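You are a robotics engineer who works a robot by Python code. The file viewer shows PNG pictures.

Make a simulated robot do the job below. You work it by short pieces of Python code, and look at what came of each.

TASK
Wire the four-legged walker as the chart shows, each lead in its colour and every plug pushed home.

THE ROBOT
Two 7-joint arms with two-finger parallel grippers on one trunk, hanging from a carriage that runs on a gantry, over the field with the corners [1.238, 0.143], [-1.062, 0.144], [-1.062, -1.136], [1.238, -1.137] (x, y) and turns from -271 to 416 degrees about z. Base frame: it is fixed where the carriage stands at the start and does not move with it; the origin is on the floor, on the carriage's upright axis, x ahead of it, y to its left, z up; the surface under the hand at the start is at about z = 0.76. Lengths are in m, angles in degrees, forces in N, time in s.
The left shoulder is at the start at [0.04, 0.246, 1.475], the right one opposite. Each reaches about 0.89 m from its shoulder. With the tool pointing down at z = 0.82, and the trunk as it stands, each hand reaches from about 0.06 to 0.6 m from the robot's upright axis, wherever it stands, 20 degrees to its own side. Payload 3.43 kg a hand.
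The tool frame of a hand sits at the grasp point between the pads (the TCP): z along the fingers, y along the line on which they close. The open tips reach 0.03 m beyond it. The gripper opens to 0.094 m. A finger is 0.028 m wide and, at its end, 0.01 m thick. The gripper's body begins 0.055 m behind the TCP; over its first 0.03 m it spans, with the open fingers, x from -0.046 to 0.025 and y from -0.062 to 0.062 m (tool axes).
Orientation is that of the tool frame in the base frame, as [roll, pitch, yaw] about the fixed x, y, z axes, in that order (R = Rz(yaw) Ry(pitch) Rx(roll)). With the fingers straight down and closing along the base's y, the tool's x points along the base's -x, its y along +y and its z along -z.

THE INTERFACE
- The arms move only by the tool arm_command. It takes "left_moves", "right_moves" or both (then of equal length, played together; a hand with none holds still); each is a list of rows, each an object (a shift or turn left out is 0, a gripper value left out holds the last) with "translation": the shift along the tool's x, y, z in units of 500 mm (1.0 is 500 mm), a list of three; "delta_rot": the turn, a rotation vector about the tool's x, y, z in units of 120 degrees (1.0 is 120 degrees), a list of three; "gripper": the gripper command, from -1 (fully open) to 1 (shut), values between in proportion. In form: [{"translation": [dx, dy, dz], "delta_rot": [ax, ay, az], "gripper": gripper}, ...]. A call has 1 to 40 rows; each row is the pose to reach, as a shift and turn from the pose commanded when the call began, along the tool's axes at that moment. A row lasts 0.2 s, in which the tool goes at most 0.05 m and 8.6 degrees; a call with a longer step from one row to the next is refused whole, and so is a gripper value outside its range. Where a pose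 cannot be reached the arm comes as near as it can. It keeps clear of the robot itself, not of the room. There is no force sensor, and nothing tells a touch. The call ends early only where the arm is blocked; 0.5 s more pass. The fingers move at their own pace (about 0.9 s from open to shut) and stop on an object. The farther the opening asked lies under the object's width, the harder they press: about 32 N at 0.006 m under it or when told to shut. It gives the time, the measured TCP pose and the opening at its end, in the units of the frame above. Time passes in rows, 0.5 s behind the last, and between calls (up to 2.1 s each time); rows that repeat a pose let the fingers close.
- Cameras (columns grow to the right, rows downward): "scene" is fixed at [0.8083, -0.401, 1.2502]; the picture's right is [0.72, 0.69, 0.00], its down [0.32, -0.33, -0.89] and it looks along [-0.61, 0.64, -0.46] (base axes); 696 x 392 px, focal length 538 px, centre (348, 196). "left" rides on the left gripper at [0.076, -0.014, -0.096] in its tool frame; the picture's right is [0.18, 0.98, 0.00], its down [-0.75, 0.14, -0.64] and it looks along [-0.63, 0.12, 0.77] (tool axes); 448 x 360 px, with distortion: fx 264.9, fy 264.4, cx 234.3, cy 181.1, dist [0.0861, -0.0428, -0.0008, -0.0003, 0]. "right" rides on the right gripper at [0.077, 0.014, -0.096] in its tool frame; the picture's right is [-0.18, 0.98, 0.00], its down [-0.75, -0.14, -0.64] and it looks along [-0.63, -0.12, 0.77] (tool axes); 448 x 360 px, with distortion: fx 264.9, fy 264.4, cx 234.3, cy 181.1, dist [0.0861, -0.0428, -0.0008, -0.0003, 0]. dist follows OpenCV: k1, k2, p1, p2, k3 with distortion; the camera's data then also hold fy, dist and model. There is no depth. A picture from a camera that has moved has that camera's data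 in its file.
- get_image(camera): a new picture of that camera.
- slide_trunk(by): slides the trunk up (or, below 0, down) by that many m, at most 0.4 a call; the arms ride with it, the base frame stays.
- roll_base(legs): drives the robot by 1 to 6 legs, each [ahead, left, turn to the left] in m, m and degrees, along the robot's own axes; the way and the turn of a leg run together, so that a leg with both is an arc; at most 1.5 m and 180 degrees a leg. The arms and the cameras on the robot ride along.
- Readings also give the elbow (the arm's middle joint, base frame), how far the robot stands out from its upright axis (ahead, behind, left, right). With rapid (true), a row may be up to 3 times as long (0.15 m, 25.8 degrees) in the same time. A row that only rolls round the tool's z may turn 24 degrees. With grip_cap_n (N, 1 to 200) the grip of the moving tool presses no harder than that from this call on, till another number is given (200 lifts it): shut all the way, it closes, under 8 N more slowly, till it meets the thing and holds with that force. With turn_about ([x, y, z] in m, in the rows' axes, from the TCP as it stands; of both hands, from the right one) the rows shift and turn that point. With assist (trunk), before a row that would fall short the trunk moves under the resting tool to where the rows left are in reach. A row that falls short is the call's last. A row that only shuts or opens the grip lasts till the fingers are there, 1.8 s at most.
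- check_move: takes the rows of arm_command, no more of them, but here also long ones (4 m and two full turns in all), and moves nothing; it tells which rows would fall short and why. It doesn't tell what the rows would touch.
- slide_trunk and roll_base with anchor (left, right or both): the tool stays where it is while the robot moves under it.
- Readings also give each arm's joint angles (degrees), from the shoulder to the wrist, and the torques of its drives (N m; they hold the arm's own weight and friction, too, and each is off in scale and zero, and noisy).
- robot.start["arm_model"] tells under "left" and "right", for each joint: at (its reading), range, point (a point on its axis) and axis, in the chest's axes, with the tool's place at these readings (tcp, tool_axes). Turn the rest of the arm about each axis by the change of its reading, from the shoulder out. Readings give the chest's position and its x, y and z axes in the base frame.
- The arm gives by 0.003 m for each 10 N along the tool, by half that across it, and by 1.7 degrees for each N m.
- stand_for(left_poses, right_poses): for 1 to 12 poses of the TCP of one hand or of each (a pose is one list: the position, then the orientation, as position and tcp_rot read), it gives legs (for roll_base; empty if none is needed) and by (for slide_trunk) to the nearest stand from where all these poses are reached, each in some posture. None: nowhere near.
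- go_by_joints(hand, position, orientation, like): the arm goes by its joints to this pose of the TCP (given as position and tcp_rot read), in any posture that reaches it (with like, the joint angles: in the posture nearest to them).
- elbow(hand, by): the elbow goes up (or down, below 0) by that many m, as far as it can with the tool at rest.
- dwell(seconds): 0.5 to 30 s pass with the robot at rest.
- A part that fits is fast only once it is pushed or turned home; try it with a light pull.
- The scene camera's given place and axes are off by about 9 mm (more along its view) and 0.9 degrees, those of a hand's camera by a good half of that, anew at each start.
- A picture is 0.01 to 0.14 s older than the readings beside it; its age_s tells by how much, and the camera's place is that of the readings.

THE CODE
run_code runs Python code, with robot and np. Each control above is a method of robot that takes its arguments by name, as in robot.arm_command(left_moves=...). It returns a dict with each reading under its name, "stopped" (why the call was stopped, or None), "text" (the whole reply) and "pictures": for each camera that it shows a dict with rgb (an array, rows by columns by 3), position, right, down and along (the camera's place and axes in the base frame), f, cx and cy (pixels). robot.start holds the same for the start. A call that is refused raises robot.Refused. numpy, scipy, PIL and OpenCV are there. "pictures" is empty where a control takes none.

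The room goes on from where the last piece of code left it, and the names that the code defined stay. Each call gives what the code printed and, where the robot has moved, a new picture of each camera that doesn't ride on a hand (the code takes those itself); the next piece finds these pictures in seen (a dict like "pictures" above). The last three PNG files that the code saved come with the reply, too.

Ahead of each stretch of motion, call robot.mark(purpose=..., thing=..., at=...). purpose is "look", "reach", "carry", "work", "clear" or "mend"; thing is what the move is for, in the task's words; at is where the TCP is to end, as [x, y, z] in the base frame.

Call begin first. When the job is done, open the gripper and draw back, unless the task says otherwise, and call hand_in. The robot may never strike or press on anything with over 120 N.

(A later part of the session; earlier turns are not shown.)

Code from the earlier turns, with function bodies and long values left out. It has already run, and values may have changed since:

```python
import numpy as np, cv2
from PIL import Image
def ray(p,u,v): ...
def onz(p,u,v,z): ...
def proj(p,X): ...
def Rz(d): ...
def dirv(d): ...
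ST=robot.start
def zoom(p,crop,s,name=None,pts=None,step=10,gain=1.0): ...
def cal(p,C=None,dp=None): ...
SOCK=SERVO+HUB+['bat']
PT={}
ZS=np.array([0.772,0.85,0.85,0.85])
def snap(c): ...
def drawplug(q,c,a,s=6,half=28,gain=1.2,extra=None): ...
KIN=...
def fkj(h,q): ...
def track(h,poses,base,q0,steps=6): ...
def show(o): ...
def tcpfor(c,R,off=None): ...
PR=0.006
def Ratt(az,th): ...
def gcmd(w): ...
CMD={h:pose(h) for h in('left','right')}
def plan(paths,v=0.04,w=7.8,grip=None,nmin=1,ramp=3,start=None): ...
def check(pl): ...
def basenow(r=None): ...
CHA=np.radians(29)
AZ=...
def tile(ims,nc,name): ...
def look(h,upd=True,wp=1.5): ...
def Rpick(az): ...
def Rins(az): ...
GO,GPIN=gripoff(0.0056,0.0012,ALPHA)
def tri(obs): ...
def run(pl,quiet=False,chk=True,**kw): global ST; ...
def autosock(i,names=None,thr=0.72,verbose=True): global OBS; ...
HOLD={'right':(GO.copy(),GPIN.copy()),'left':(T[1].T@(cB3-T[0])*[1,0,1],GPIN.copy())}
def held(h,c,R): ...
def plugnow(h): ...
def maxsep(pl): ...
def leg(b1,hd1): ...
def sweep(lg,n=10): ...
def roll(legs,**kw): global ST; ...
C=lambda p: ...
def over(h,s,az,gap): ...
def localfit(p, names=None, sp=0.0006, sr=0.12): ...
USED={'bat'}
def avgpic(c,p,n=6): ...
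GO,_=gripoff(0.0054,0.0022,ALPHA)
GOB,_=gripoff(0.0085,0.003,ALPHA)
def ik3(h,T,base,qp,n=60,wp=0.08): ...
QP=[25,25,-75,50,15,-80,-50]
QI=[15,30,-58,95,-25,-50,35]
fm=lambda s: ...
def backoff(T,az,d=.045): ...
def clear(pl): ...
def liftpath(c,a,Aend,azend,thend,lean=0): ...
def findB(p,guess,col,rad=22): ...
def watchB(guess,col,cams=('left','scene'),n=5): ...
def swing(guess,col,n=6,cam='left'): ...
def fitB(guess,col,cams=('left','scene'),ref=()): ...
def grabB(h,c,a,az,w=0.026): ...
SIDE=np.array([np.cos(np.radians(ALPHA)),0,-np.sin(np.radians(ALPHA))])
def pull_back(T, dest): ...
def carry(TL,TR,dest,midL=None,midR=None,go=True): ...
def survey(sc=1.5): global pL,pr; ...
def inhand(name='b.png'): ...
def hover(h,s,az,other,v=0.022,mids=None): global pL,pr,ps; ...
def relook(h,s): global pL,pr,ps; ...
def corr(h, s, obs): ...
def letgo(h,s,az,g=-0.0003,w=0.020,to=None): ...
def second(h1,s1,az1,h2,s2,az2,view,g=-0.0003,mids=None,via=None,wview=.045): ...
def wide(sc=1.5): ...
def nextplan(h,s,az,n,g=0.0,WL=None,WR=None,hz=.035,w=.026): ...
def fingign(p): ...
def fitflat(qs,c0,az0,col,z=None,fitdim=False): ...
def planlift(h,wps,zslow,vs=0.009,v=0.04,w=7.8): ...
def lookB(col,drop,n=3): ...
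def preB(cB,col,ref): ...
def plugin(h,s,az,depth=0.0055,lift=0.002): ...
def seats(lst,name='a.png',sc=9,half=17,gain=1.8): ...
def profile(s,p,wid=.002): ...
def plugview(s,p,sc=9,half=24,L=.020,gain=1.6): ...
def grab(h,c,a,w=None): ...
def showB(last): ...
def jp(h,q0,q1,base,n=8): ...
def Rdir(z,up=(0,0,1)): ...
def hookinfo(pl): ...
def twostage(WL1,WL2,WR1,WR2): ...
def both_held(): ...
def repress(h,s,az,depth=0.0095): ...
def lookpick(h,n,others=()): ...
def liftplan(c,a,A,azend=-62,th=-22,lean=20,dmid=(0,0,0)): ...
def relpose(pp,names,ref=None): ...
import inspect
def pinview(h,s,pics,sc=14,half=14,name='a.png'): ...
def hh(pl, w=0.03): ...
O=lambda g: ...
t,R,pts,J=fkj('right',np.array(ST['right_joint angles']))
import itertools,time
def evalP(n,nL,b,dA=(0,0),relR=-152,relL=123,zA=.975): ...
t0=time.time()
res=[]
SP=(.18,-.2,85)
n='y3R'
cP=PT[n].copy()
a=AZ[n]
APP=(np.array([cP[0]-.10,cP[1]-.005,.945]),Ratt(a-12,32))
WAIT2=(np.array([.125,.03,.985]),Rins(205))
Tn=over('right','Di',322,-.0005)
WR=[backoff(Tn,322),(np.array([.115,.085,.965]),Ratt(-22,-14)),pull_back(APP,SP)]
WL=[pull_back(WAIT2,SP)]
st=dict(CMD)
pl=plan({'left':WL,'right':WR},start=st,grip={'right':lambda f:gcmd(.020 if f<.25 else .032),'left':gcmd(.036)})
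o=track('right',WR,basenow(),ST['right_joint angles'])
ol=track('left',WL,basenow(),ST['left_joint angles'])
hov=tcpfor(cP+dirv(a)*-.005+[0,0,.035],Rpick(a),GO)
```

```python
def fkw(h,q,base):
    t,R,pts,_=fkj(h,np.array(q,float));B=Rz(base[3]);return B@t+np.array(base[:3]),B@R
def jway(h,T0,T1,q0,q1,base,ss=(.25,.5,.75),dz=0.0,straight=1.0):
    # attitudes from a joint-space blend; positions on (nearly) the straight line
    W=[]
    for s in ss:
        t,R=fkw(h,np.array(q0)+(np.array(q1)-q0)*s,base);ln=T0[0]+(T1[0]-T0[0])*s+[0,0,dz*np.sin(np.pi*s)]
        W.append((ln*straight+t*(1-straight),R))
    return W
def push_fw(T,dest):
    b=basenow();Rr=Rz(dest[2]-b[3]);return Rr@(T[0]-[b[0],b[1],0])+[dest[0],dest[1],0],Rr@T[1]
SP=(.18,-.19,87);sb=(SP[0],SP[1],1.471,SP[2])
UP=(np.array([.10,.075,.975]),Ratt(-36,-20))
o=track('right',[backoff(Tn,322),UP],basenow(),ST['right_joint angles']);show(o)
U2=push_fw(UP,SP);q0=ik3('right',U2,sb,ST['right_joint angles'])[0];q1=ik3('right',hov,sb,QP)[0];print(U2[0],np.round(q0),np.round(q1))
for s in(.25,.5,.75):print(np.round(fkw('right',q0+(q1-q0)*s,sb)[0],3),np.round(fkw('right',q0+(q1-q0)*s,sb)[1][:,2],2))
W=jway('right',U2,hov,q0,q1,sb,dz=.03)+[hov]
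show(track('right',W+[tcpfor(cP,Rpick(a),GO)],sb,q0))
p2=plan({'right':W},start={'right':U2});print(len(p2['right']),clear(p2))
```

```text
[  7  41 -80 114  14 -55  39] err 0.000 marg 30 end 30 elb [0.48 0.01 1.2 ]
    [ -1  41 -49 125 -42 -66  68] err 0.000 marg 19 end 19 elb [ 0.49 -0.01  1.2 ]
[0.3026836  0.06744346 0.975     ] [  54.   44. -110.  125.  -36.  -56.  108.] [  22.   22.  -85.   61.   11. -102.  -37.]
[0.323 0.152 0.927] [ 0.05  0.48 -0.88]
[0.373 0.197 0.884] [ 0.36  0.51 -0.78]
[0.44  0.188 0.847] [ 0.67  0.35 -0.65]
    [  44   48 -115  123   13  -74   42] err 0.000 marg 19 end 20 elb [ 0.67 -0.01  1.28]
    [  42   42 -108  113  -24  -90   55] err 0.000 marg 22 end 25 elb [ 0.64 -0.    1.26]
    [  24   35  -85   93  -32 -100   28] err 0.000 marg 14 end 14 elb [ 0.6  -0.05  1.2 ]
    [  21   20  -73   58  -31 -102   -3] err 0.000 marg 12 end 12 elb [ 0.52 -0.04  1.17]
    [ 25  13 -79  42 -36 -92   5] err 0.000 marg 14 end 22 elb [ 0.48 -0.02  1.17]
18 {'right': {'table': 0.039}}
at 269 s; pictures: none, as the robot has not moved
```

```python
WAIT2=(np.array([.125,.045,.985]),Rins(207))
st=dict(CMD);st['right']=Tn
pl=plan({'left':[pull_back(WAIT2,SP)],'right':[backoff(Tn,322),UP]},start=st,v=.03,grip={'right':lambda f:gcmd(.020 if f<.45 else .032),'left':gcmd(.036)})
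print(len(pl['right']),clear(pl),hh(pl));check(pl)
letgo('right','Di',322,-.0005,to=UP[0]);run(pl)
pL=look('left',wp=0);pr=look('right',wp=0);ps=snap('scene');wide()
for p in(pL,pr):autosock(p['id'],[n for n in SOCK if n not in USED],verbose=False);localfit(p,sp=.001)
a1=avgpic('left',pL);a2=avgpic('right',pr);a3=avgpic('scene',ps)
seats([('h4',a1),('h4',a2),('h4',a3),('Di',a1),('Di',a2),('Di',a3)][:5],'b.png')
```

```text
8 {'left': {'walker': 0.071}, 'right': {'table': 0.084, 'walker': 0.009}} [0.068 0.071 0.076 0.083 0.093 0.103 0.109 0.111]
every row is in reach
left [-0.0581 -0.0109  0.9825] err mm [-1.5  1.  -2.5] deg [-0.06 -0.07 -0.07] open 0.0362 q [-11  39 -43 127 -36 -55  34] elb [-0.34 -0.35  1.2 ]
right [0.0988 0.075  0.973 ] err mm [-1.2  0.  -2. ] deg [-0.06 -0.08 -0.2 ] open 0.0322 q [  49   45 -104  125  -38  -57  106] elb [0.44 0.16 1.3 ]
t 271.9 rows 8
left n 2 shift mm [-0.4 -0.   0.4] deg [ 0.01 -0.02 -0.02] rms px 0.06
right n 4 shift mm [ 0.4 -0.1  1.3] deg [-0.01  0.08 -0.05] rms px 0.04
at 272 s; pictures: scene, c.png, b.png
```

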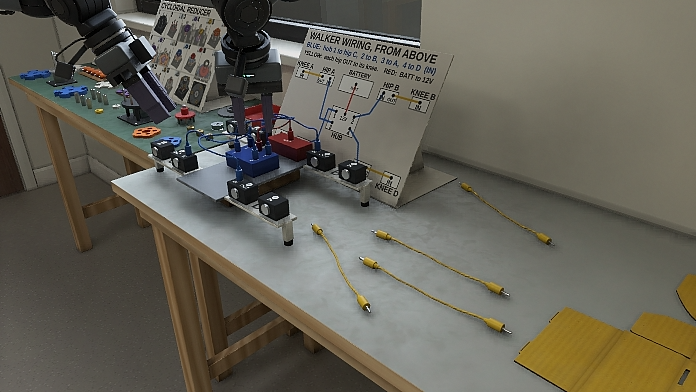

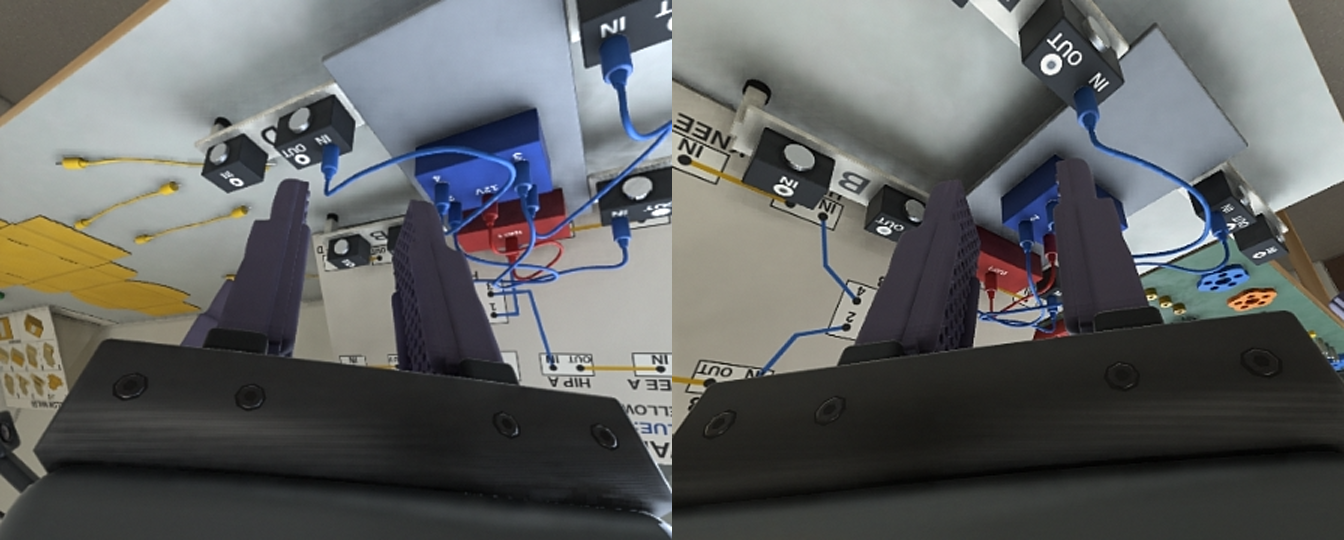

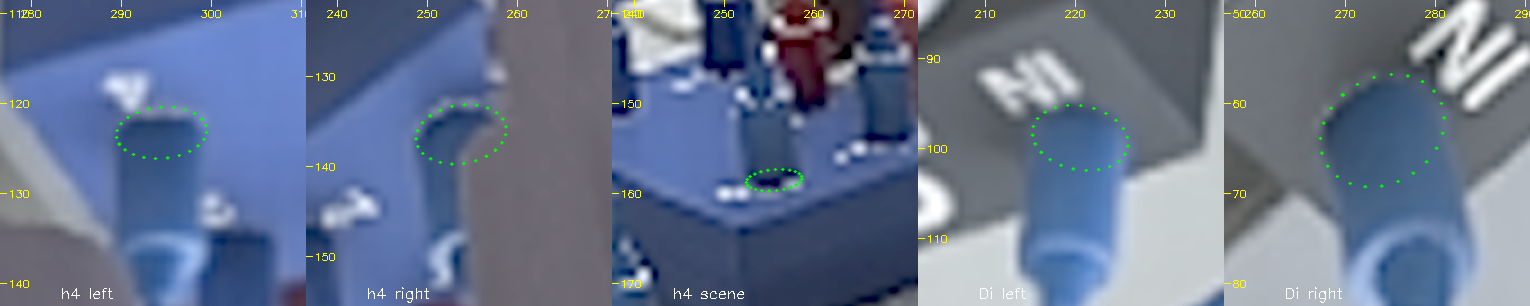

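```python
a1=avgpic('left',pL,10);a2=avgpic('right',pr,10);a3=avgpic('scene',ps,10)
ims=[plugview(s,p,sc=12,half=17,gain=1.3) for s,p in[('h4',a1),('h3',a1),('v12',a1),('Di',a1),('h4',a2),('h2',a2),('h4',a3),('h2',a3),('h3',a3),('Di',a3)]]
tile(ims,5,'a.png')
```

```text
at 272 s; pictures: a.png
```

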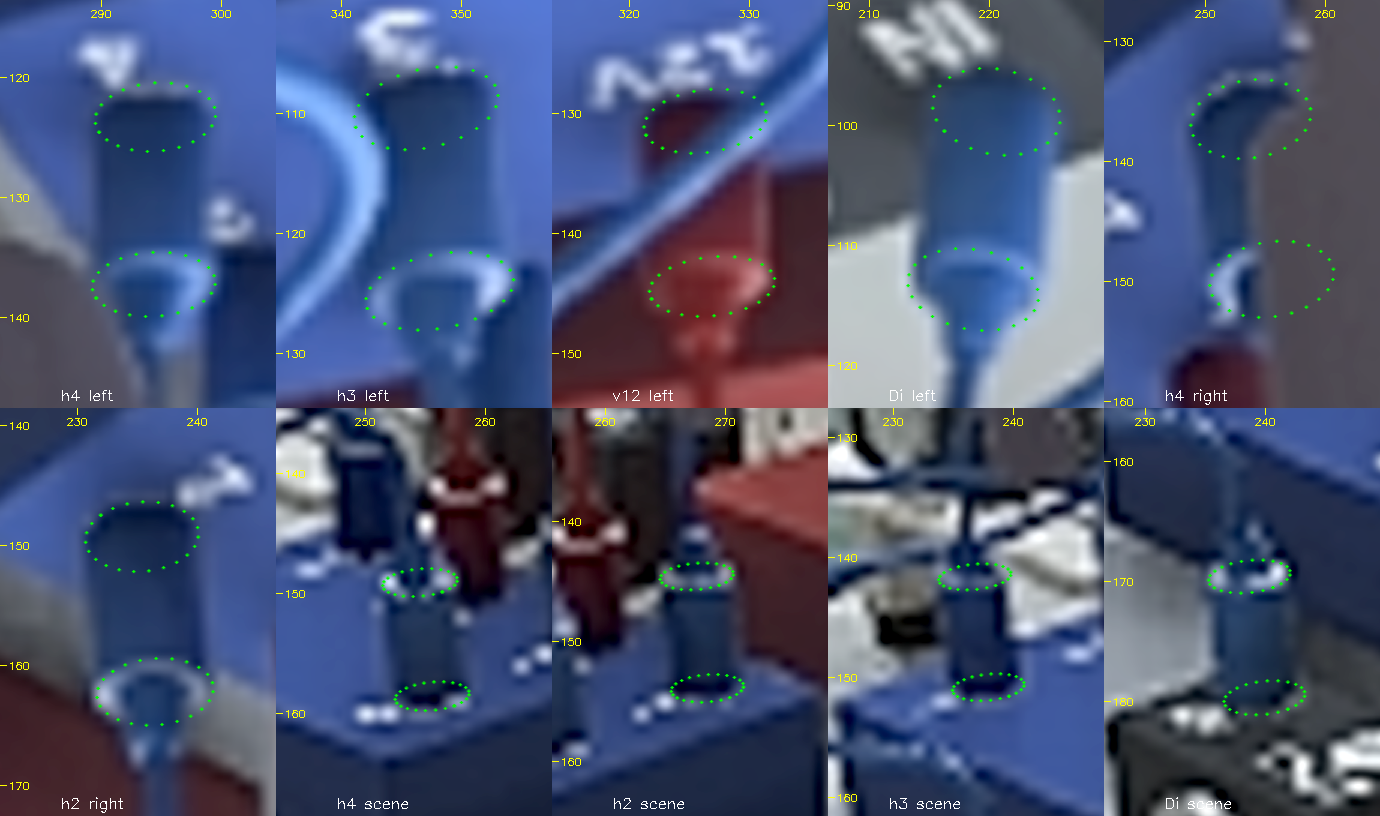

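```python
def prof2(s,p,wid=.002):
    q=C(p);d=q['position']-PT[s];dist=np.linalg.norm(d);el=np.arctan2(d[2],np.hypot(d[0],d[1]));d[2]=0;d/=np.linalg.norm(d);l=np.cross([0,0,1],d)
    zs=np.arange(-.003,.0241,.0005);out=[]
    for z in zs:
        ls=np.linspace(-wid,wid,7);X=PT[s]+[0,0,z]+l*ls[:,None]+d*np.sqrt(PR**2-ls**2)[:,None]
        uv=proj(q,X).astype(np.float32);out.append(cv2.remap(p['rgb'].astype(np.float32),uv[:,:1].copy(),uv[:,1:].copy(),cv2.INTER_CUBIC).reshape(-1,3).mean(0))
    return zs,np.array(out),np.degrees(el),dist
import matplotlib;matplotlib.use('Agg');import matplotlib.pyplot as plt
print(PR)
fig,ax=plt.subplots(3,2,figsize=(14,11))
for row,(p,names) in enumerate([(a1,['h4','h3','Di','Ci','Ai']),(a2,['h4','h2','Di']),(a3,['h4','h2','h3','Di','Bi','Ci'])]):
    for s in names:
        zs,o,el,d=prof2(s,p)
        for k,ch in enumerate((0,2)):ax[row,k].plot(zs*1000,o[:,ch],label='%s el%.0f d%.2f'%(s,el,d))
    for k in(0,1):ax[row,k].legend();ax[row,k].grid();ax[row,k].set_title(p['cam']+' '+'RB'[k])
plt.tight_layout();plt.savefig('a.png',dpi=90)
```

```text
Traceback (most recent call last):
  File "code149", line 9, in <module>
    import matplotlib;matplotlib.use('Agg');import matplotlib.pyplot as plt
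    ^^^^^^^^^^^^^^^^^
ModuleNotFoundError: No module named 'matplotlib'
at 272 s; pictures: none, as the robot has not moved
```

```python
def plotprof(items,name='a.png',W=700,H=300):
    ims=[];cols=[(255,60,60),(60,220,60),(90,140,255),(255,220,0),(255,0,255),(0,230,230)]
    for p,names in items:
        for ch in(0,2):
            im=np.zeros((H,W,3),np.uint8);X=lambda z:int((z*1000+3)/27*W)
            for z in range(-2,24,1):cv2.line(im,(X(z/1000),0),(X(z/1000),H),(70,70,70) if z%5==0 else (30,30,30));
            for z in range(0,24,5):cv2.putText(im,str(z),(X(z/1000),H-4),0,.4,(255,255,255))
            for i,s in enumerate(names):
                zs,o,el,d=prof2(s,p);pts=np.array([[X(z),H-v*H/(170 if ch==0 else 256)] for z,v in zip(zs,o[:,ch])],np.int32)
                cv2.polylines(im,[pts],False,cols[i],1,cv2.LINE_AA);cv2.putText(im,'%s el%.0f d%.2f'%(s,el,d),(250,15+15*i),0,.45,cols[i])
            cv2.putText(im,p['cam']+' '+'RGB'[ch],(400,15),0,.5,(255,255,255));ims.append(im)
    tile(ims,2,name)
print(PR)
plotprof([(a1,['h4','h3','Di','Ci','Ai']),(a2,['h4','h2','Di']),(a3,['h4','h2','h3','Di','Bi','Ci'])])
```

```text
0.006
at 272 s; pictures: a.png
```

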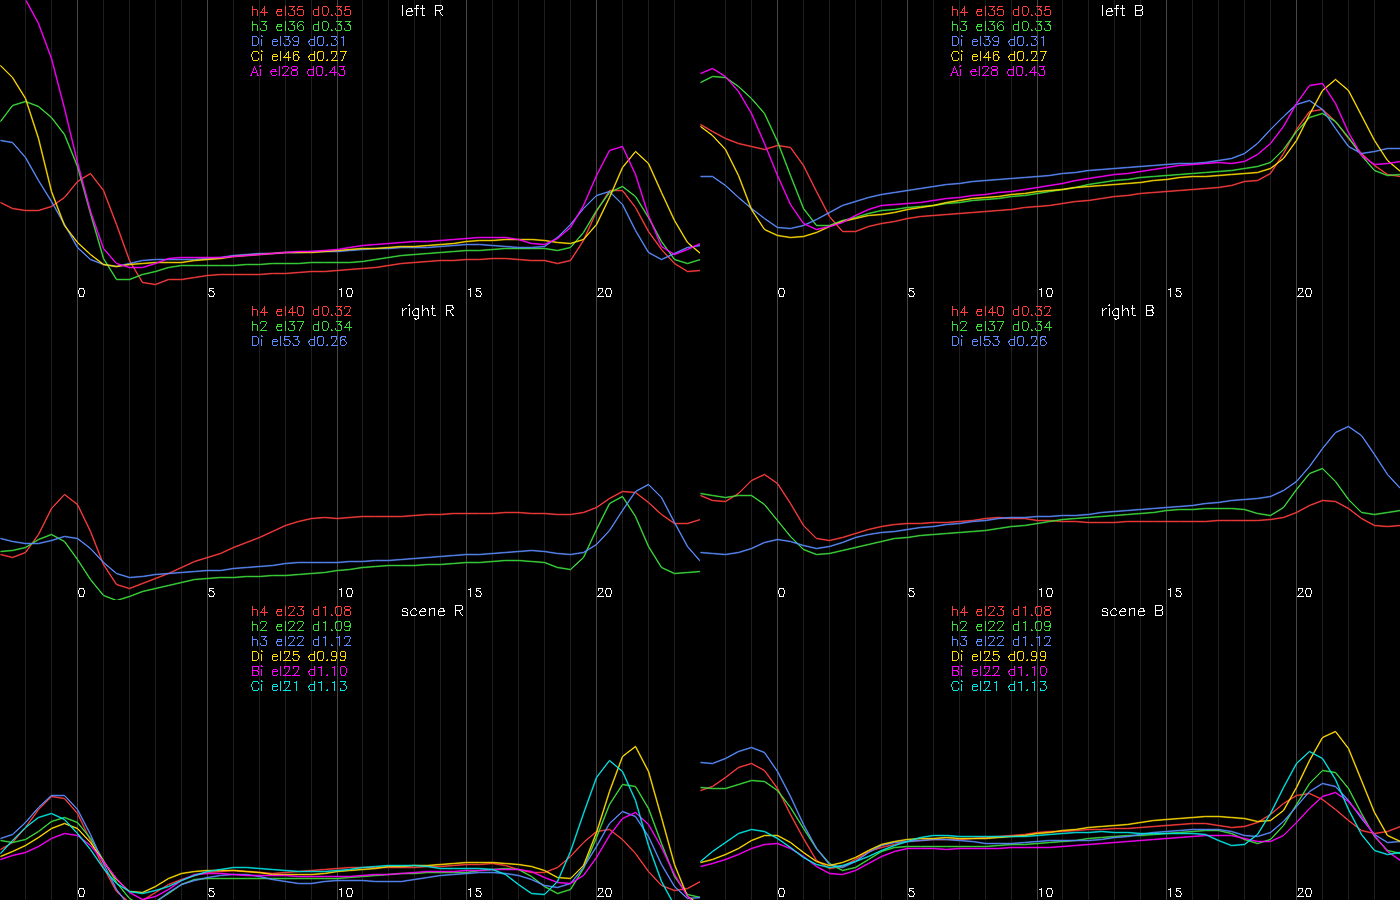

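```python
n='y3R';cP=PT[n].copy();cP[2]=ZS[0];a=AZ[n]
robot.mark(purpose='reach',thing='plug of first yellow lead',at=tcpfor(cP,Rpick(a),GO)[0].tolist())
lg=leg(SP[:2],SP[2]);sw=sweep(lg);print(lg,sw);assert min(sw.values())>.02
roll([lg])
def toplug(n,hz=.035,dz=.03,qp=None,w=.032):
    cP=PT[n].copy();cP[2]=ZS[0];a=AZ[n];b=basenow()
    hov=tcpfor(cP+dirv(a)*-.005+[0,0,hz],Rpick(a),GO);q1=ik3('right',hov,b,QP if qp is None else qp)[0]
    W=jway('right',CMD['right'],hov,np.array(ST['right_joint angles']),q1,b,dz=dz)+[hov]
    pl=plan({'right':W},grip={'right':gcmd(w)});print(len(pl['right']),clear(pl),hh(pl).min())
    check({'right':pl['right']+[tcpfor(cP,Rpick(a),GO)+(None,)]});show(track('right',W,b,ST['right_joint angles']));return pl
pl=toplug(n)
```

```text
[0.00605435637185569, -0.10048311800734773, -21.81361762625903] {'table': 0.185, 'walker': 0.11, 'chart': 0.25, 'wall': 0.409, 'cam': 0.291}
base [ 0.1766 -0.1924  1.4707 87.1456] None t 273.7
18 {'right': {'table': 0.039}} 0.113
every row is in reach
    [  42   48 -108  123   -3  -75   54] err 0.000 marg 19 end 21 elb [ 0.67 -0.02  1.28]
    [ 36  43 -99 112 -32 -90  56] err 0.000 marg 22 end 25 elb [ 0.64 -0.02  1.25]
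    [  22   35  -82   93  -32 -100   26] err 0.000 marg 14 end 14 elb [ 0.6  -0.06  1.2 ]
    [  21   20  -72   58  -31 -102   -3] err 0.000 marg 12 end 13 elb [ 0.52 -0.04  1.17]
at 274 s; pictures: scene
```

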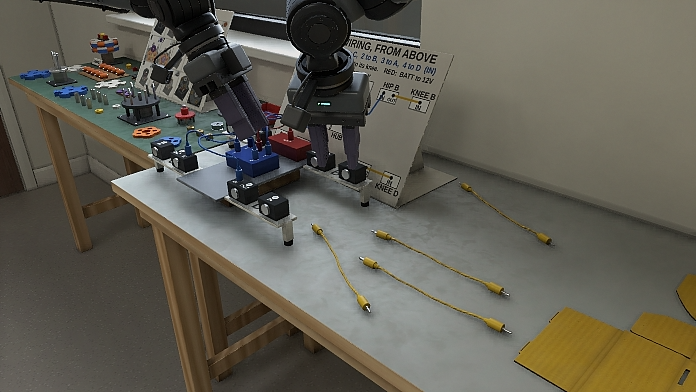

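```python
run(pl)
p,c,a=lookpick('right','y3R',['y2R','y1R','y4R'])
```

```text
right [0.5044 0.1236 0.8218] err mm [1.3 0.9 1. ] deg [ 0.38  0.01 -0.19] open 0.0322 q [  24   14  -69   46  -64 -100   26] elb [ 0.48 -0.02  1.17]
t 277.6 rows 18
shift [-0.9  0.8 -0.3]
y3R [0.5343 0.1235 0.7651] moved mm [ 0.1 -0.2  0.4] az 1.4 [0.0058 0.0192]
at 278 s; pictures: scene, a.png
```

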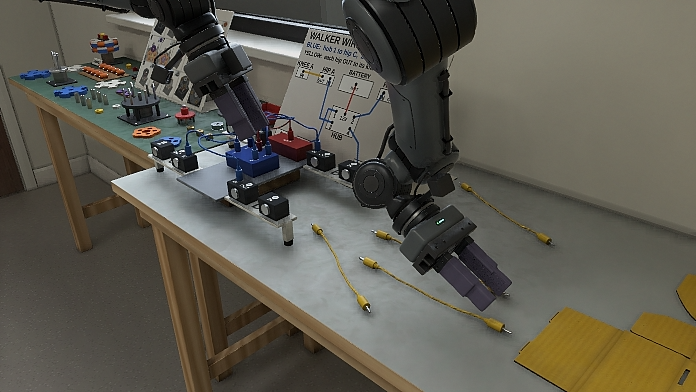

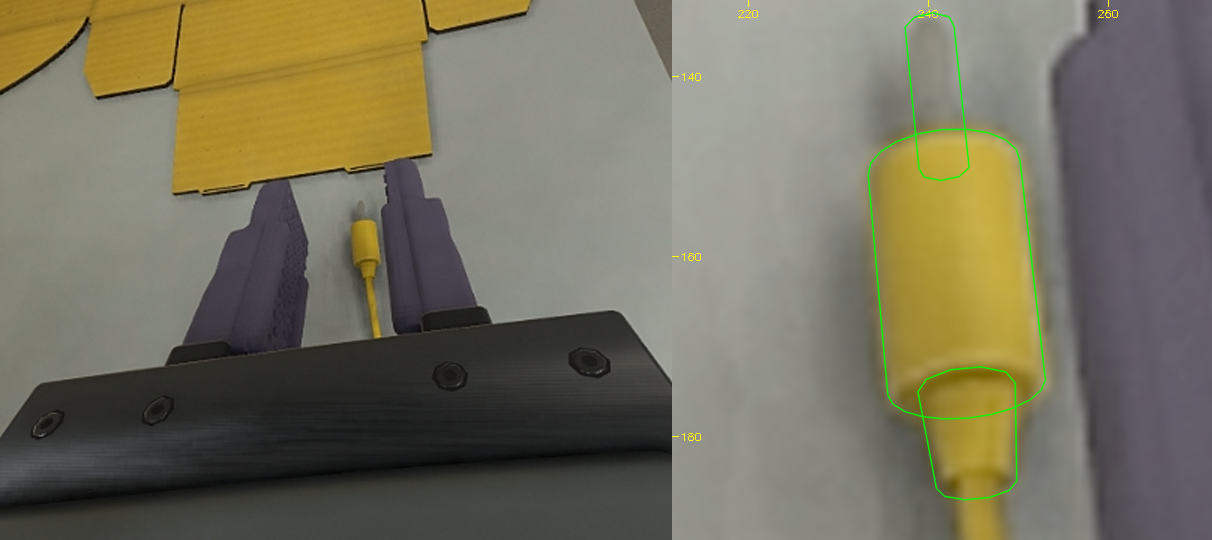

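```python
def down(h,c,a,w=.024,back=.0005):
    T=tcpfor(c-dirv(a)*back,Rpick(a),GO);pl=plan({h:[(T[0]+[0,0,.014],T[1]),T]},v=0.012,ramp=2,grip={h:gcmd(w)});run(pl)
    p=look(h,upd=False,wp=0);q=cal(p);c2,a2,dm=fitflat([q],c,a,'y',fitdim=True);t,R=p['poses'][h]
    # place of the plug in the tool frame, with its distance from the camera set by the known grip height
    r=R.T@(c2-t);print('plug in tool',np.round(r*1000,1),'want',np.round(GO*1000,1),'along pin %.1f side %.1f'%((r-GO)@GPIN*1000,(r-GO)@SIDE*1000),'az %.1f'%a2,np.round(dm,4))
    Image.fromarray(np.hstack([drawplug(q,c2,dirv(a2),8,28,gain=1.4),drawplug(q,t+R@(GO+GPIN*.0006),R@GPIN,8,28,gain=1.4)])).save('a.png');return p,r
p,r=down('right',c,a)
```

```text
right [0.5086 0.1198 0.7871] err mm [ 0.9 -3.1  1.3] deg [-0.33 -0.01 -0.08] open 0.0238 q [ 28   9 -81  33 -51 -87  19] elb [ 0.45 -0.    1.17]
t 279.4 rows 6
plug in tool [-7.  -2.3 33.8] want [-6.1  0.  32.8] along pin 0.5 side -1.3 az 1.7 [0.0057 0.0201]
at 279 s; pictures: scene, a.png
```

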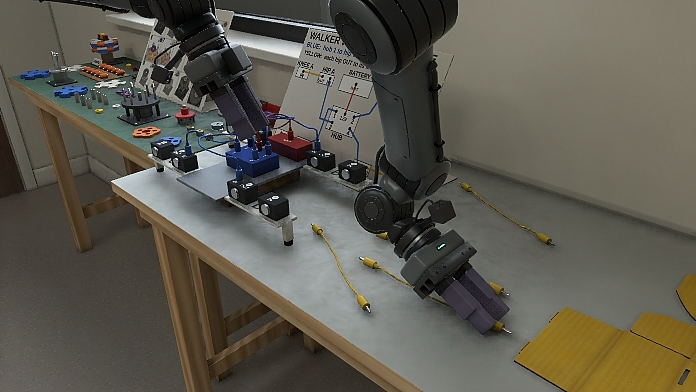

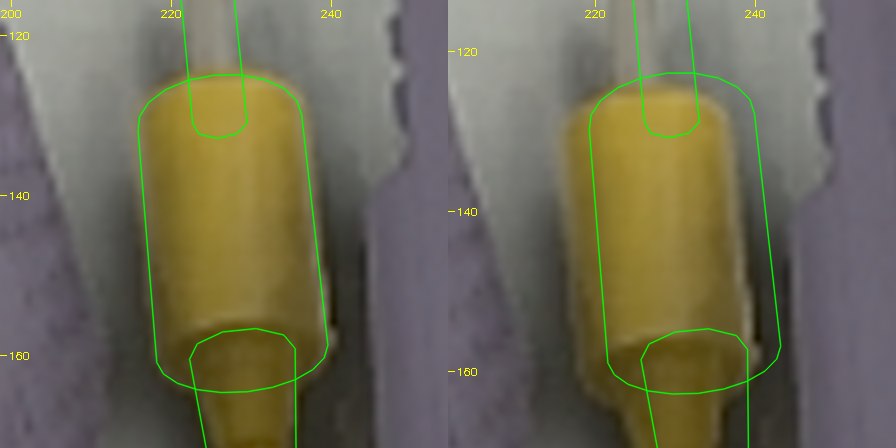

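```python
def shut(h,r,ks=.8,along=.0006):
    t,R=CMD[h];d=r-GO;dv=np.array([0,d[1],0])+SIDE*(d@SIDE)*ks+GPIN*(d@GPIN-along);T=(t+R@dv,R);print('shift',np.round(dv*1000,1))
    run({h:[T+(None,),T+(None,),T+(1.0,)]});HOLD[h]=(GO+GPIN*.0006,GPIN.copy())
    p=look(h,wp=0);t,R=p['poses'][h];Image.fromarray(drawplug(cal(p),t+R@HOLD[h][0],R@GPIN,8,28,gain=1.6)).save('a.png');return p
p=shut('right',r)
```

```text
shift [-1.  -2.3  0.4]
right [0.5082 0.1219 0.7876] err mm [ 0.7 -3.3  2.8] deg [-0.33 -0.01 -0.08] open 0.0114 q [ 28   8 -81  32 -50 -87  18] elb [ 0.45 -0.    1.17]
t 280.6 rows 3
at 281 s; pictures: scene, a.png
```

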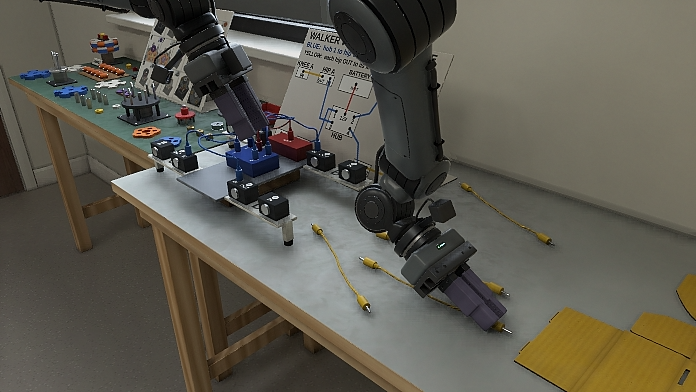

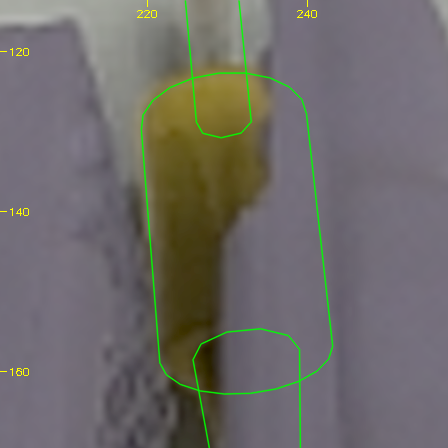

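```python
A=np.array([.335,.135,.975]);pl=liftplan(c,a,A,azend=-62,th=-22,lean=20);print(hh(pl).min())
```

```text
24 {'right': {'table': 0.013}}
every row is in reach
    [ 17  47 -73 107 -19 -80  35] err 0.000 marg 13 end 34 elb [ 0.66 -0.09  1.23]
    [ -6  40 -39 116 -35 -57  56] err 0.000 marg 27 end 27 elb [ 0.63 -0.18  1.2 ]
    [  6  45 -43 125 -57 -58  85] err 0.000 marg 19 end 19 elb [ 0.65 -0.13  1.22]
0.165
at 281 s; pictures: scene
```

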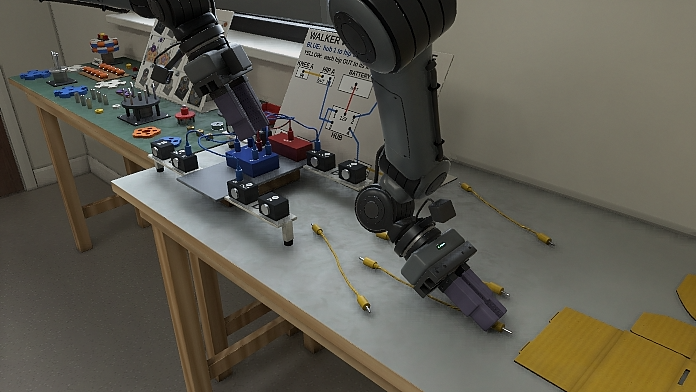

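```python
robot.mark(purpose='carry',thing='first yellow lead, lifted so its other plug hangs',at=pl['right'][-1][0].tolist())
run(pl)
pL=look('left',wp=0);ps=snap('scene')
Image.fromarray(np.hstack([cv2.resize(pL['rgb'],None,fx=1.5,fy=1.5,interpolation=cv2.INTER_CUBIC),zoom(ps,(300,100,480,280),3,step=20)])).save('a.png')
```

```text
right [0.3417 0.118  1.    ] err mm [-1.7 -1.2 -3.1] deg [ 0.22  0.01 -0.14] open 0.0114 q [ 14  49 -54 125 -53 -57  89] elb [ 0.67 -0.1   1.24]
t 285.7 rows 24
at 286 s; pictures: scene, a.png
```

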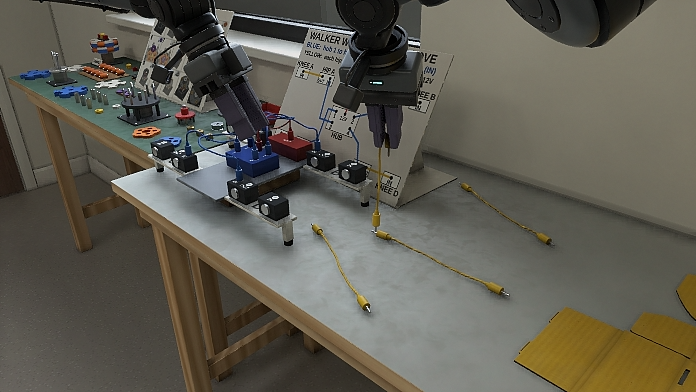

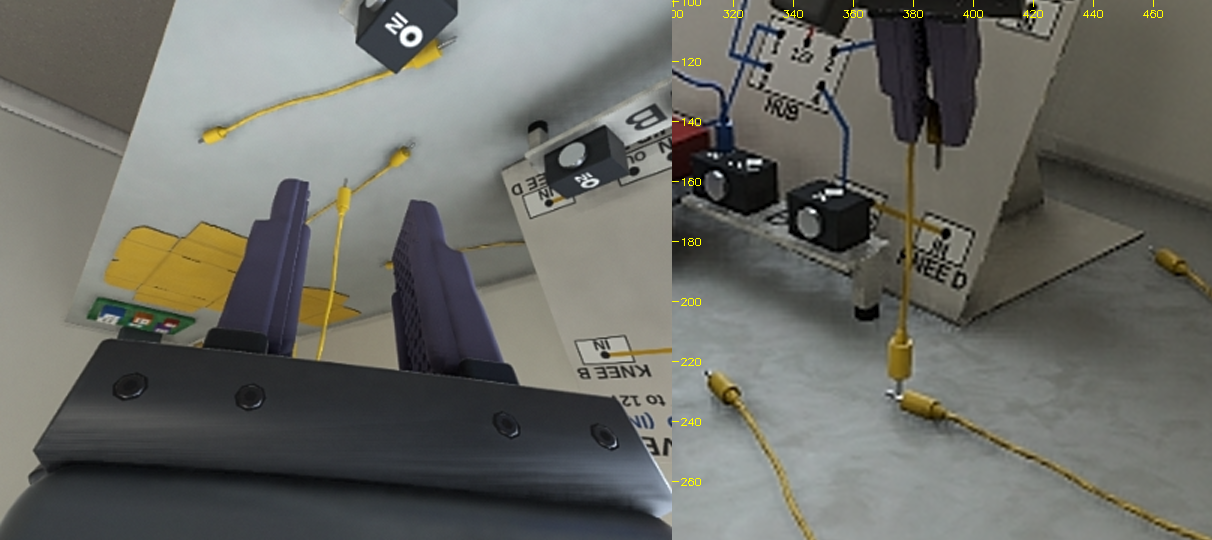

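```python
REST=['y1L','y1R','y2L','y2R','y4R','y4L']
g=tri([(C(pL),229,133),(C(ps),375.5,219)]);print(g)
cB,last=watchB(g,'y',n=4)
azL=210
pre=tcpfor(cB+dirv(azL)*0.04,Rins(azL),GOB);T=tcpfor(cB,Rins(azL),GOB)
pl=plan({'left':[(pre[0]+dirv(azL)*.04+[0,0,.03],pre[1]),pre,T]},v=0.035);print(clear(pl),hh(pl));check(pl);show(track('left',[pre,T],basenow(),ST['left_joint angles']))
```

```text
[0.29754079 0.14871255 0.82518774]
left [228.6 133.2] sd [0. 0.] 4
scene [376.  219.3] sd [0. 0.] 4
B [0.2987 0.1487 0.825 ]
{'left': {'table': 0.064, 'walker': 0.052}} [0.166 0.155 0.139 0.121 0.104 0.084 0.069 0.049 0.035 0.029]
every row is in reach
    [  7  16 -62  86 -14 -46  21] err 0.000 marg 23 end 38 elb [-0.13 -0.08  1.14]
    [ 13  11 -65  79 -16 -45  25] err 0.000 marg 33 end 33 elb [-0.1  -0.05  1.14]
at 286 s; pictures: scene
```

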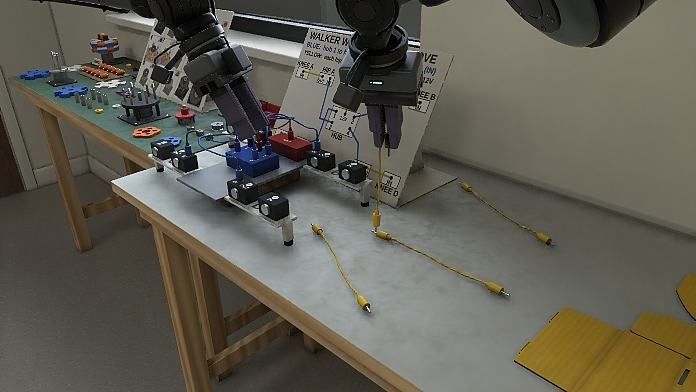

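```python
robot.mark(purpose='reach',thing='hanging plug of first yellow lead',at=T[0].tolist())
cB,aB=preB(cB,'y',REST)
```

```text
{'left': {'table': 0.064, 'walker': 0.052}}
left [0.2489 0.1226 0.8514] err mm [ 0.2  2.7 -0.5] deg [-0.13 -0.31 -0.04] open 0.0362 q [  4  14 -56  86 -14 -46  16] elb [-0.12 -0.1   1.14]
t 288.9 rows 9
[[220.9, 175.3], [220.9, 175.2], [220.9, 175.3]]
y1L 294 res 0.15 [0.  0.3] 157.4 True
y2L 294 res 0.18 [0.4 1.9] 187.0 False
y4R 294 res 0.11 [1.4 1.8] -22.6 True
shift [-0.5 -1.  -0.3]
B [0.3041 0.1497 0.8209] [-0.02   0.015 -1.   ]
at 289 s; pictures: scene, a.png
```

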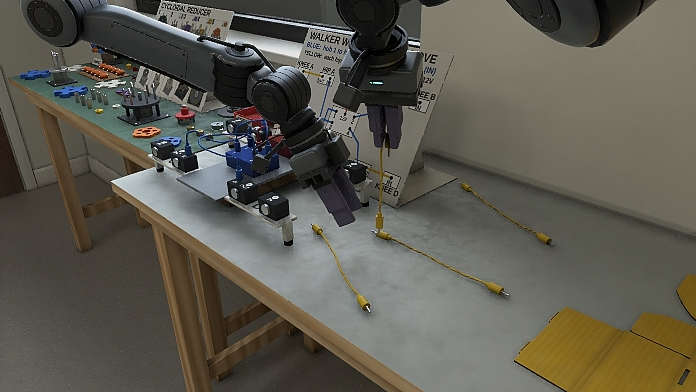

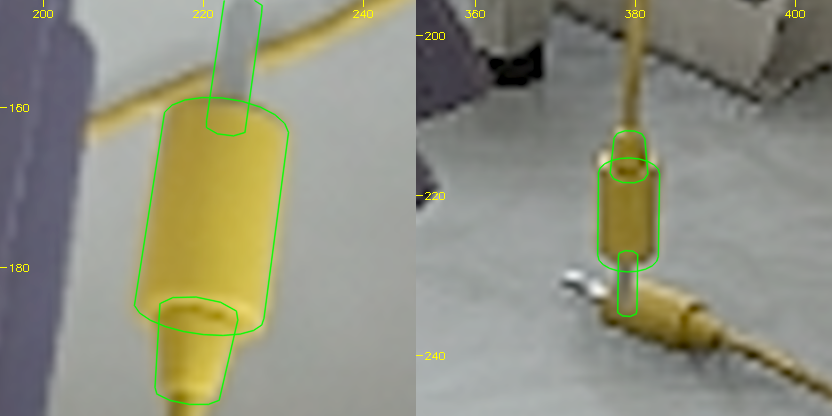

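```python
c0=cB.copy();cB,aB=fitB(cB,'y',ref=REST);print(np.round((cB-c0)*1000,1))
if np.linalg.norm(cB-c0)<.0012:
    aB=aB*[.6,.6,1];aB/=np.linalg.norm(aB)
    p=grabB('left',cB+[0,0,.0005],aB,azL)
```

```text
y1L 296 res 0.16 [0.  0.2] 156.8 True
y2L 296 res 0.18 [0.4 1.5] 187.1 False
y4R 296 res 0.11 [1.1 1.4] -22.6 True
shift [-0.3 -0.7 -0.2]
B [0.304  0.1497 0.8209] [-0.019  0.015 -1.   ]
[-0.   0.1 -0. ]
left [0.2905 0.1415 0.8481] err mm [ 1.4  0.9 -0.3] deg [-0.22  0.08  0.03] open 0.0106 q [  8   7 -58  77 -12 -47  14] elb [-0.08 -0.08  1.14]
t 291.1 rows 7
at 291 s; pictures: scene, a.png
```

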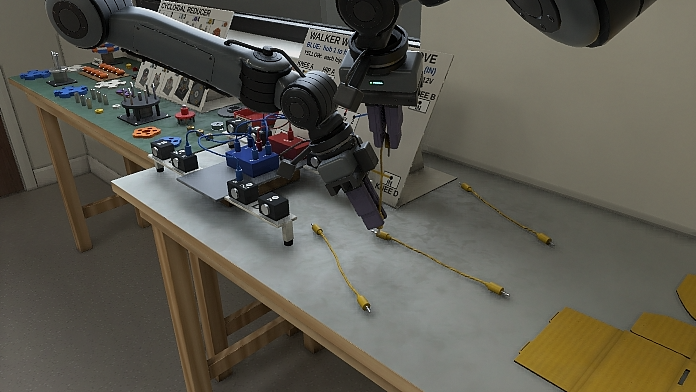

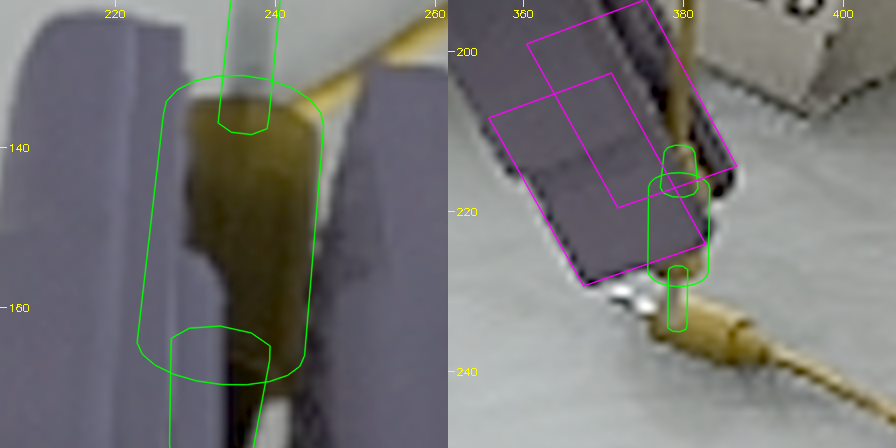

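```python
HOLD['left']=(GOB-GPIN*.0012-SIDE*.0009,GPIN.copy())
ps=snap('scene');q=C(ps)
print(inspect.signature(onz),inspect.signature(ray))
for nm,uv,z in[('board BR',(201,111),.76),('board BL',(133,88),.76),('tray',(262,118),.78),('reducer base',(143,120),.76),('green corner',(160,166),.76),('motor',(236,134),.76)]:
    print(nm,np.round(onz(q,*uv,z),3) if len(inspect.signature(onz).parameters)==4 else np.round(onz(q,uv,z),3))
for uv in[(234,11),(162,1),(309,28),(453,55)]:
    d=ray(q,*uv) if len(inspect.signature(ray).parameters)==3 else ray(q,uv);d=np.ravel(d)[-3:]
    n=np.array([0,-np.cos(CHA),np.sin(CHA)]);s=((np.array([0,.297,.759])-q['position'])@n)/(d@n);print(uv,np.round(q['position']+d*s,3))
for hd in(50,60,70,80):
  for dist in(.38,.43):
    b=np.array([-.205,.267,0])-dirv(hd)*dist;base=(b[0],b[1],1.471,hd)
    sR=ik3('right',over('right','Ao',222,0),base,[15,30,-70,95,20,-55,10]);sL=ik3('left',over('left','kA',178,0),base,QI)
    print(hd,np.round(b[:2],2),'R',fm(sR),np.round(sR[3][3],2),'L',fm(sL),np.round(sL[3][3],2))
```

```text
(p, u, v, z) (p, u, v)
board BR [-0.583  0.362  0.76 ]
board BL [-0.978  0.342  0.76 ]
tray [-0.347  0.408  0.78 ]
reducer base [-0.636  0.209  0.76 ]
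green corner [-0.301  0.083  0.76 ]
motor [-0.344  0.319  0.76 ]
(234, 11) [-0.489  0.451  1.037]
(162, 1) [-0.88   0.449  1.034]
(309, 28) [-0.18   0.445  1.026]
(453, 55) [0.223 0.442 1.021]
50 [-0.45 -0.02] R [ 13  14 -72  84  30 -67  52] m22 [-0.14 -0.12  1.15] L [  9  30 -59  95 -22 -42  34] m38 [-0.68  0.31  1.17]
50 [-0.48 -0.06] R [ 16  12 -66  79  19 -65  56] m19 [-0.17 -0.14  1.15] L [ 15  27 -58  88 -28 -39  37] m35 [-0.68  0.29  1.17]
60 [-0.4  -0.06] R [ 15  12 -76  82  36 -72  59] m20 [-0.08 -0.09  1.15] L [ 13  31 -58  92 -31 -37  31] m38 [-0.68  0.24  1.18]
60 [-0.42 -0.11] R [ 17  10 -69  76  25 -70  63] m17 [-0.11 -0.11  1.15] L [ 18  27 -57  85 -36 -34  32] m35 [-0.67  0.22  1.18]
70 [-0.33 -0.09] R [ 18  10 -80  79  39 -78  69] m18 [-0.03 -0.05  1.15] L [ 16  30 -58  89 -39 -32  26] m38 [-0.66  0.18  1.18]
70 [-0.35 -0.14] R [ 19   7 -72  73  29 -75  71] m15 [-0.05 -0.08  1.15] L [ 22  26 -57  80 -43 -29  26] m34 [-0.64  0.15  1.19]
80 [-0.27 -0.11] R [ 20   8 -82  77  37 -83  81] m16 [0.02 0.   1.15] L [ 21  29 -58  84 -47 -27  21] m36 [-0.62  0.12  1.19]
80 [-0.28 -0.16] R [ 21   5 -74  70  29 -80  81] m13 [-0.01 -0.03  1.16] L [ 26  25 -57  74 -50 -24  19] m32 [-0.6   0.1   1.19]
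at 291 s; pictures: none, as the robot has not moved
```

```python
SA=(-.355,-.085,66)
TL=held('left',[-.278,.24,.965],Rins(178));TR=held('right',[-.165,.232,.97],Rins(240))
mL=held('left',[.25,.137,.878],Rins(206));mR=held('right',[.345,.165,.972],Ratt(-75,-25))
WL=[mL,pull_back(TL,SA)];WR=[mR,pull_back(TR,SA)]
pl=plan({'left':WL,'right':WR},v=.024,w=6);print(len(pl['left']),maxsep(pl),clear(pl),hh(pl,.012));hookinfo(pl);check(pl)
show(track('left',WL,basenow(),ST['left_joint angles']));show(track('right',WR,basenow(),ST['right_joint angles']));print(WL[-1][0],WR[-1][0])
```

```text
13 [0.154 0.148 0.14  0.135 0.131 0.125 0.119 0.115 0.112 0.111 0.112 0.113
 0.113] {'left': {'table': 0.062, 'walker': 0.054}, 'right': {}} [0.035 0.041 0.05  0.061 0.068 0.064 0.059 0.053 0.047 0.046 0.047 0.047
 0.047]
low hand, other plug (away, lateral, above, dist): [('l', 21, -26, 149, 153), ('l', 32, -25, 141, 147), ('l', 52, -23, 127, 139), ('l', 73, -19, 110, 134), ('l', 88, -15, 95, 130), ('l', 95, -11, 80, 124), ('l', 98, -10, 66, 119), ('l', 101, -8, 52, 114), ('l', 105, -7, 39, 112), ('l', 108, -6, 25, 111), ('l', 111, -5, 14, 112), ('l', 112, -4, 7, 112), ('l', 113, -4, 5, 113)]
every row is in reach
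    [  7  19 -56  96 -28 -51  26] err 0.000 marg 32 end 42 elb [-0.15 -0.07  1.15]
    [ 16  42 -53 117 -53 -40  51] err 0.000 marg 27 end 27 elb [-0.27 -0.04  1.22]
    [  9  47 -49 123 -45 -62  89] err 0.000 marg 19 end 21 elb [ 0.66 -0.11  1.23]
    [ 21  28 -73 114 -11 -88  91] err 0.000 marg 21 end 27 elb [ 0.56 -0.05  1.18]
[0.1131993  0.13463605 0.99071275] [0.23582918 0.15344661 0.99671275]
at 291 s; pictures: scene
```

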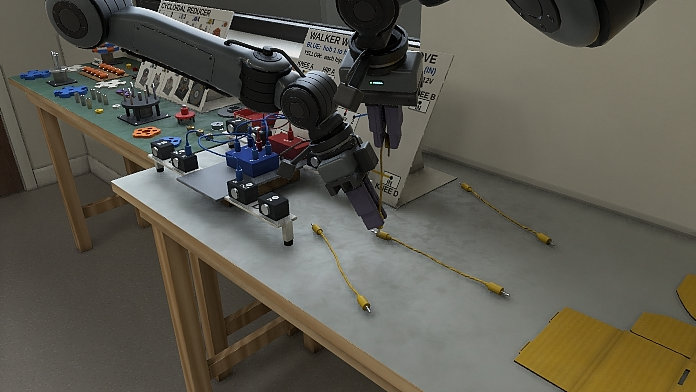

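```python
robot.mark(purpose='carry',thing='first yellow lead to knee A IN and hip A OUT',at=over('left','kA',178,0)[0].tolist())
run(pl);print(both_held())
pL=look('left',wp=1.5);pr=look('right',wp=1.5);ps=snap('scene');wide();inhand()
u,v=proj(C(ps),(plugnow('left')+plugnow('right'))/2+[0,0,.02])[0];Image.fromarray(zoom(ps,(int(u)-70,max(0,int(v)-60),int(u)+70,max(0,int(v)-60)+120),5,gain=1.7,step=20)).save('a.png')
```

```text
left [0.1133 0.133  0.991 ] err mm [ 0.1 -1.6  0.3] deg [0.19 0.28 0.12] open 0.0106 q [ -1  29 -30 116 -67 -49  41] elb [-0.21 -0.1   1.17]
right [0.2342 0.1539 0.9941] err mm [-1.6  0.5 -2.6] deg [-0.24 -0.23  0.24] open 0.0114 q [ 20  27 -69 113 -27 -88 103] elb [ 0.56 -0.05  1.18]
t 294.3 rows 13
True
at 294 s; pictures: scene, c.png, b.png, a.png
```

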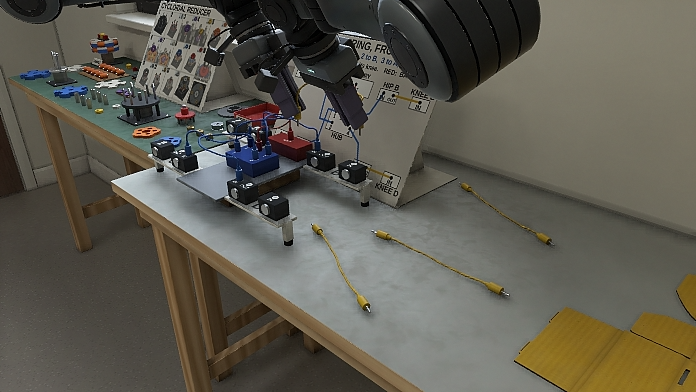

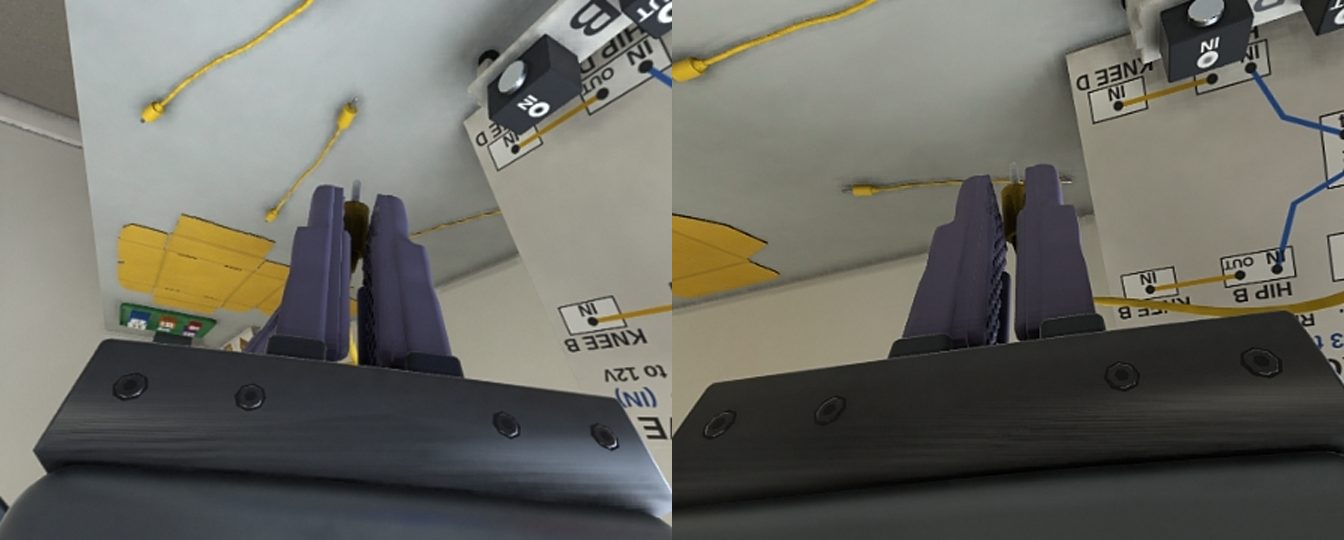

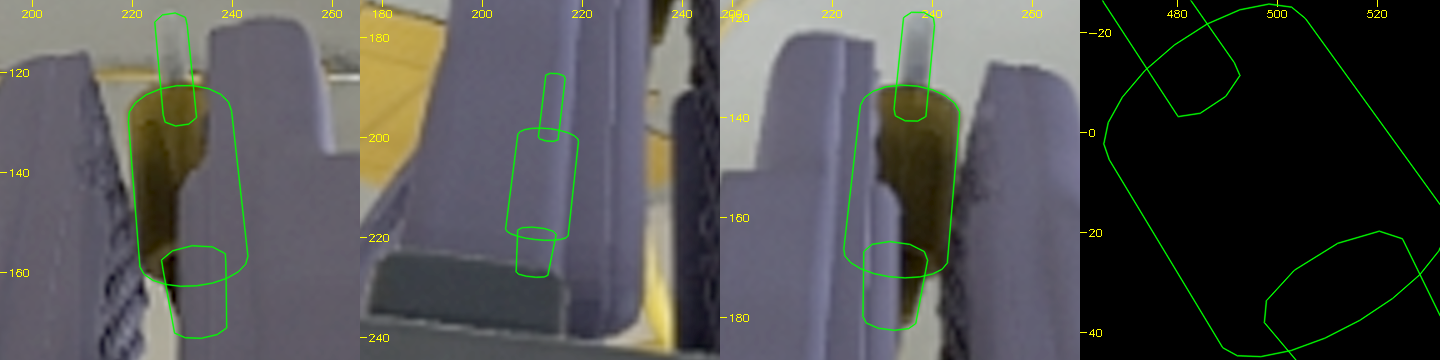

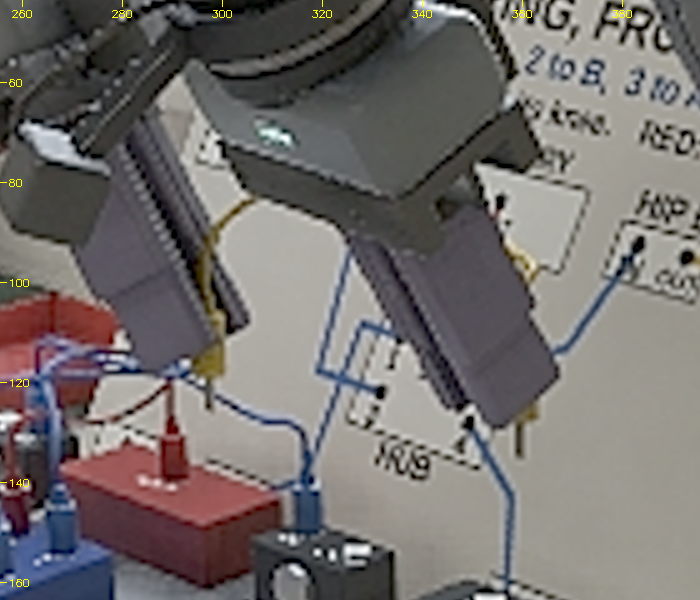

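```python
lg=leg(SA[:2],SA[2]);sw=sweep(lg);print(lg,sw);assert min(sw.values())>.02
roll([lg]);survey();print(plugnow('left'),plugnow('right'),both_held())
```

```text
[-0.02123527053788128, 0.5439822361745501, -21.116707193702368] {'table': 0.203, 'walker': 0.127, 'chart': 0.133, 'wall': 0.238, 'cam': 0.278}
base [-0.3495 -0.0881  1.4721 66.4727] None t 297.6
304 {'kA': ([0.4, -1.2], 0.89), 'Ao': ([0.5, -1.3], 0.89), 'Co': ([0.7, -1.0], 0.89)}
left n 3 shift mm [-0.6  1.   0.3] deg [ 0.05  0.05 -0.02] rms px 0.04
305 {'Bo': ([-1.7, 0.0], 0.88), 'kB': ([-2.2, -0.2], 0.85)}
right n 2 shift mm [ 0.5 -0.4  0.5] deg [-0.01 -0.07 -0.01] rms px 0.03
[-0.2765723   0.2373721   0.96509906] [-0.16295814  0.23182068  0.96700778] True
at 298 s; pictures: scene, c.png
```

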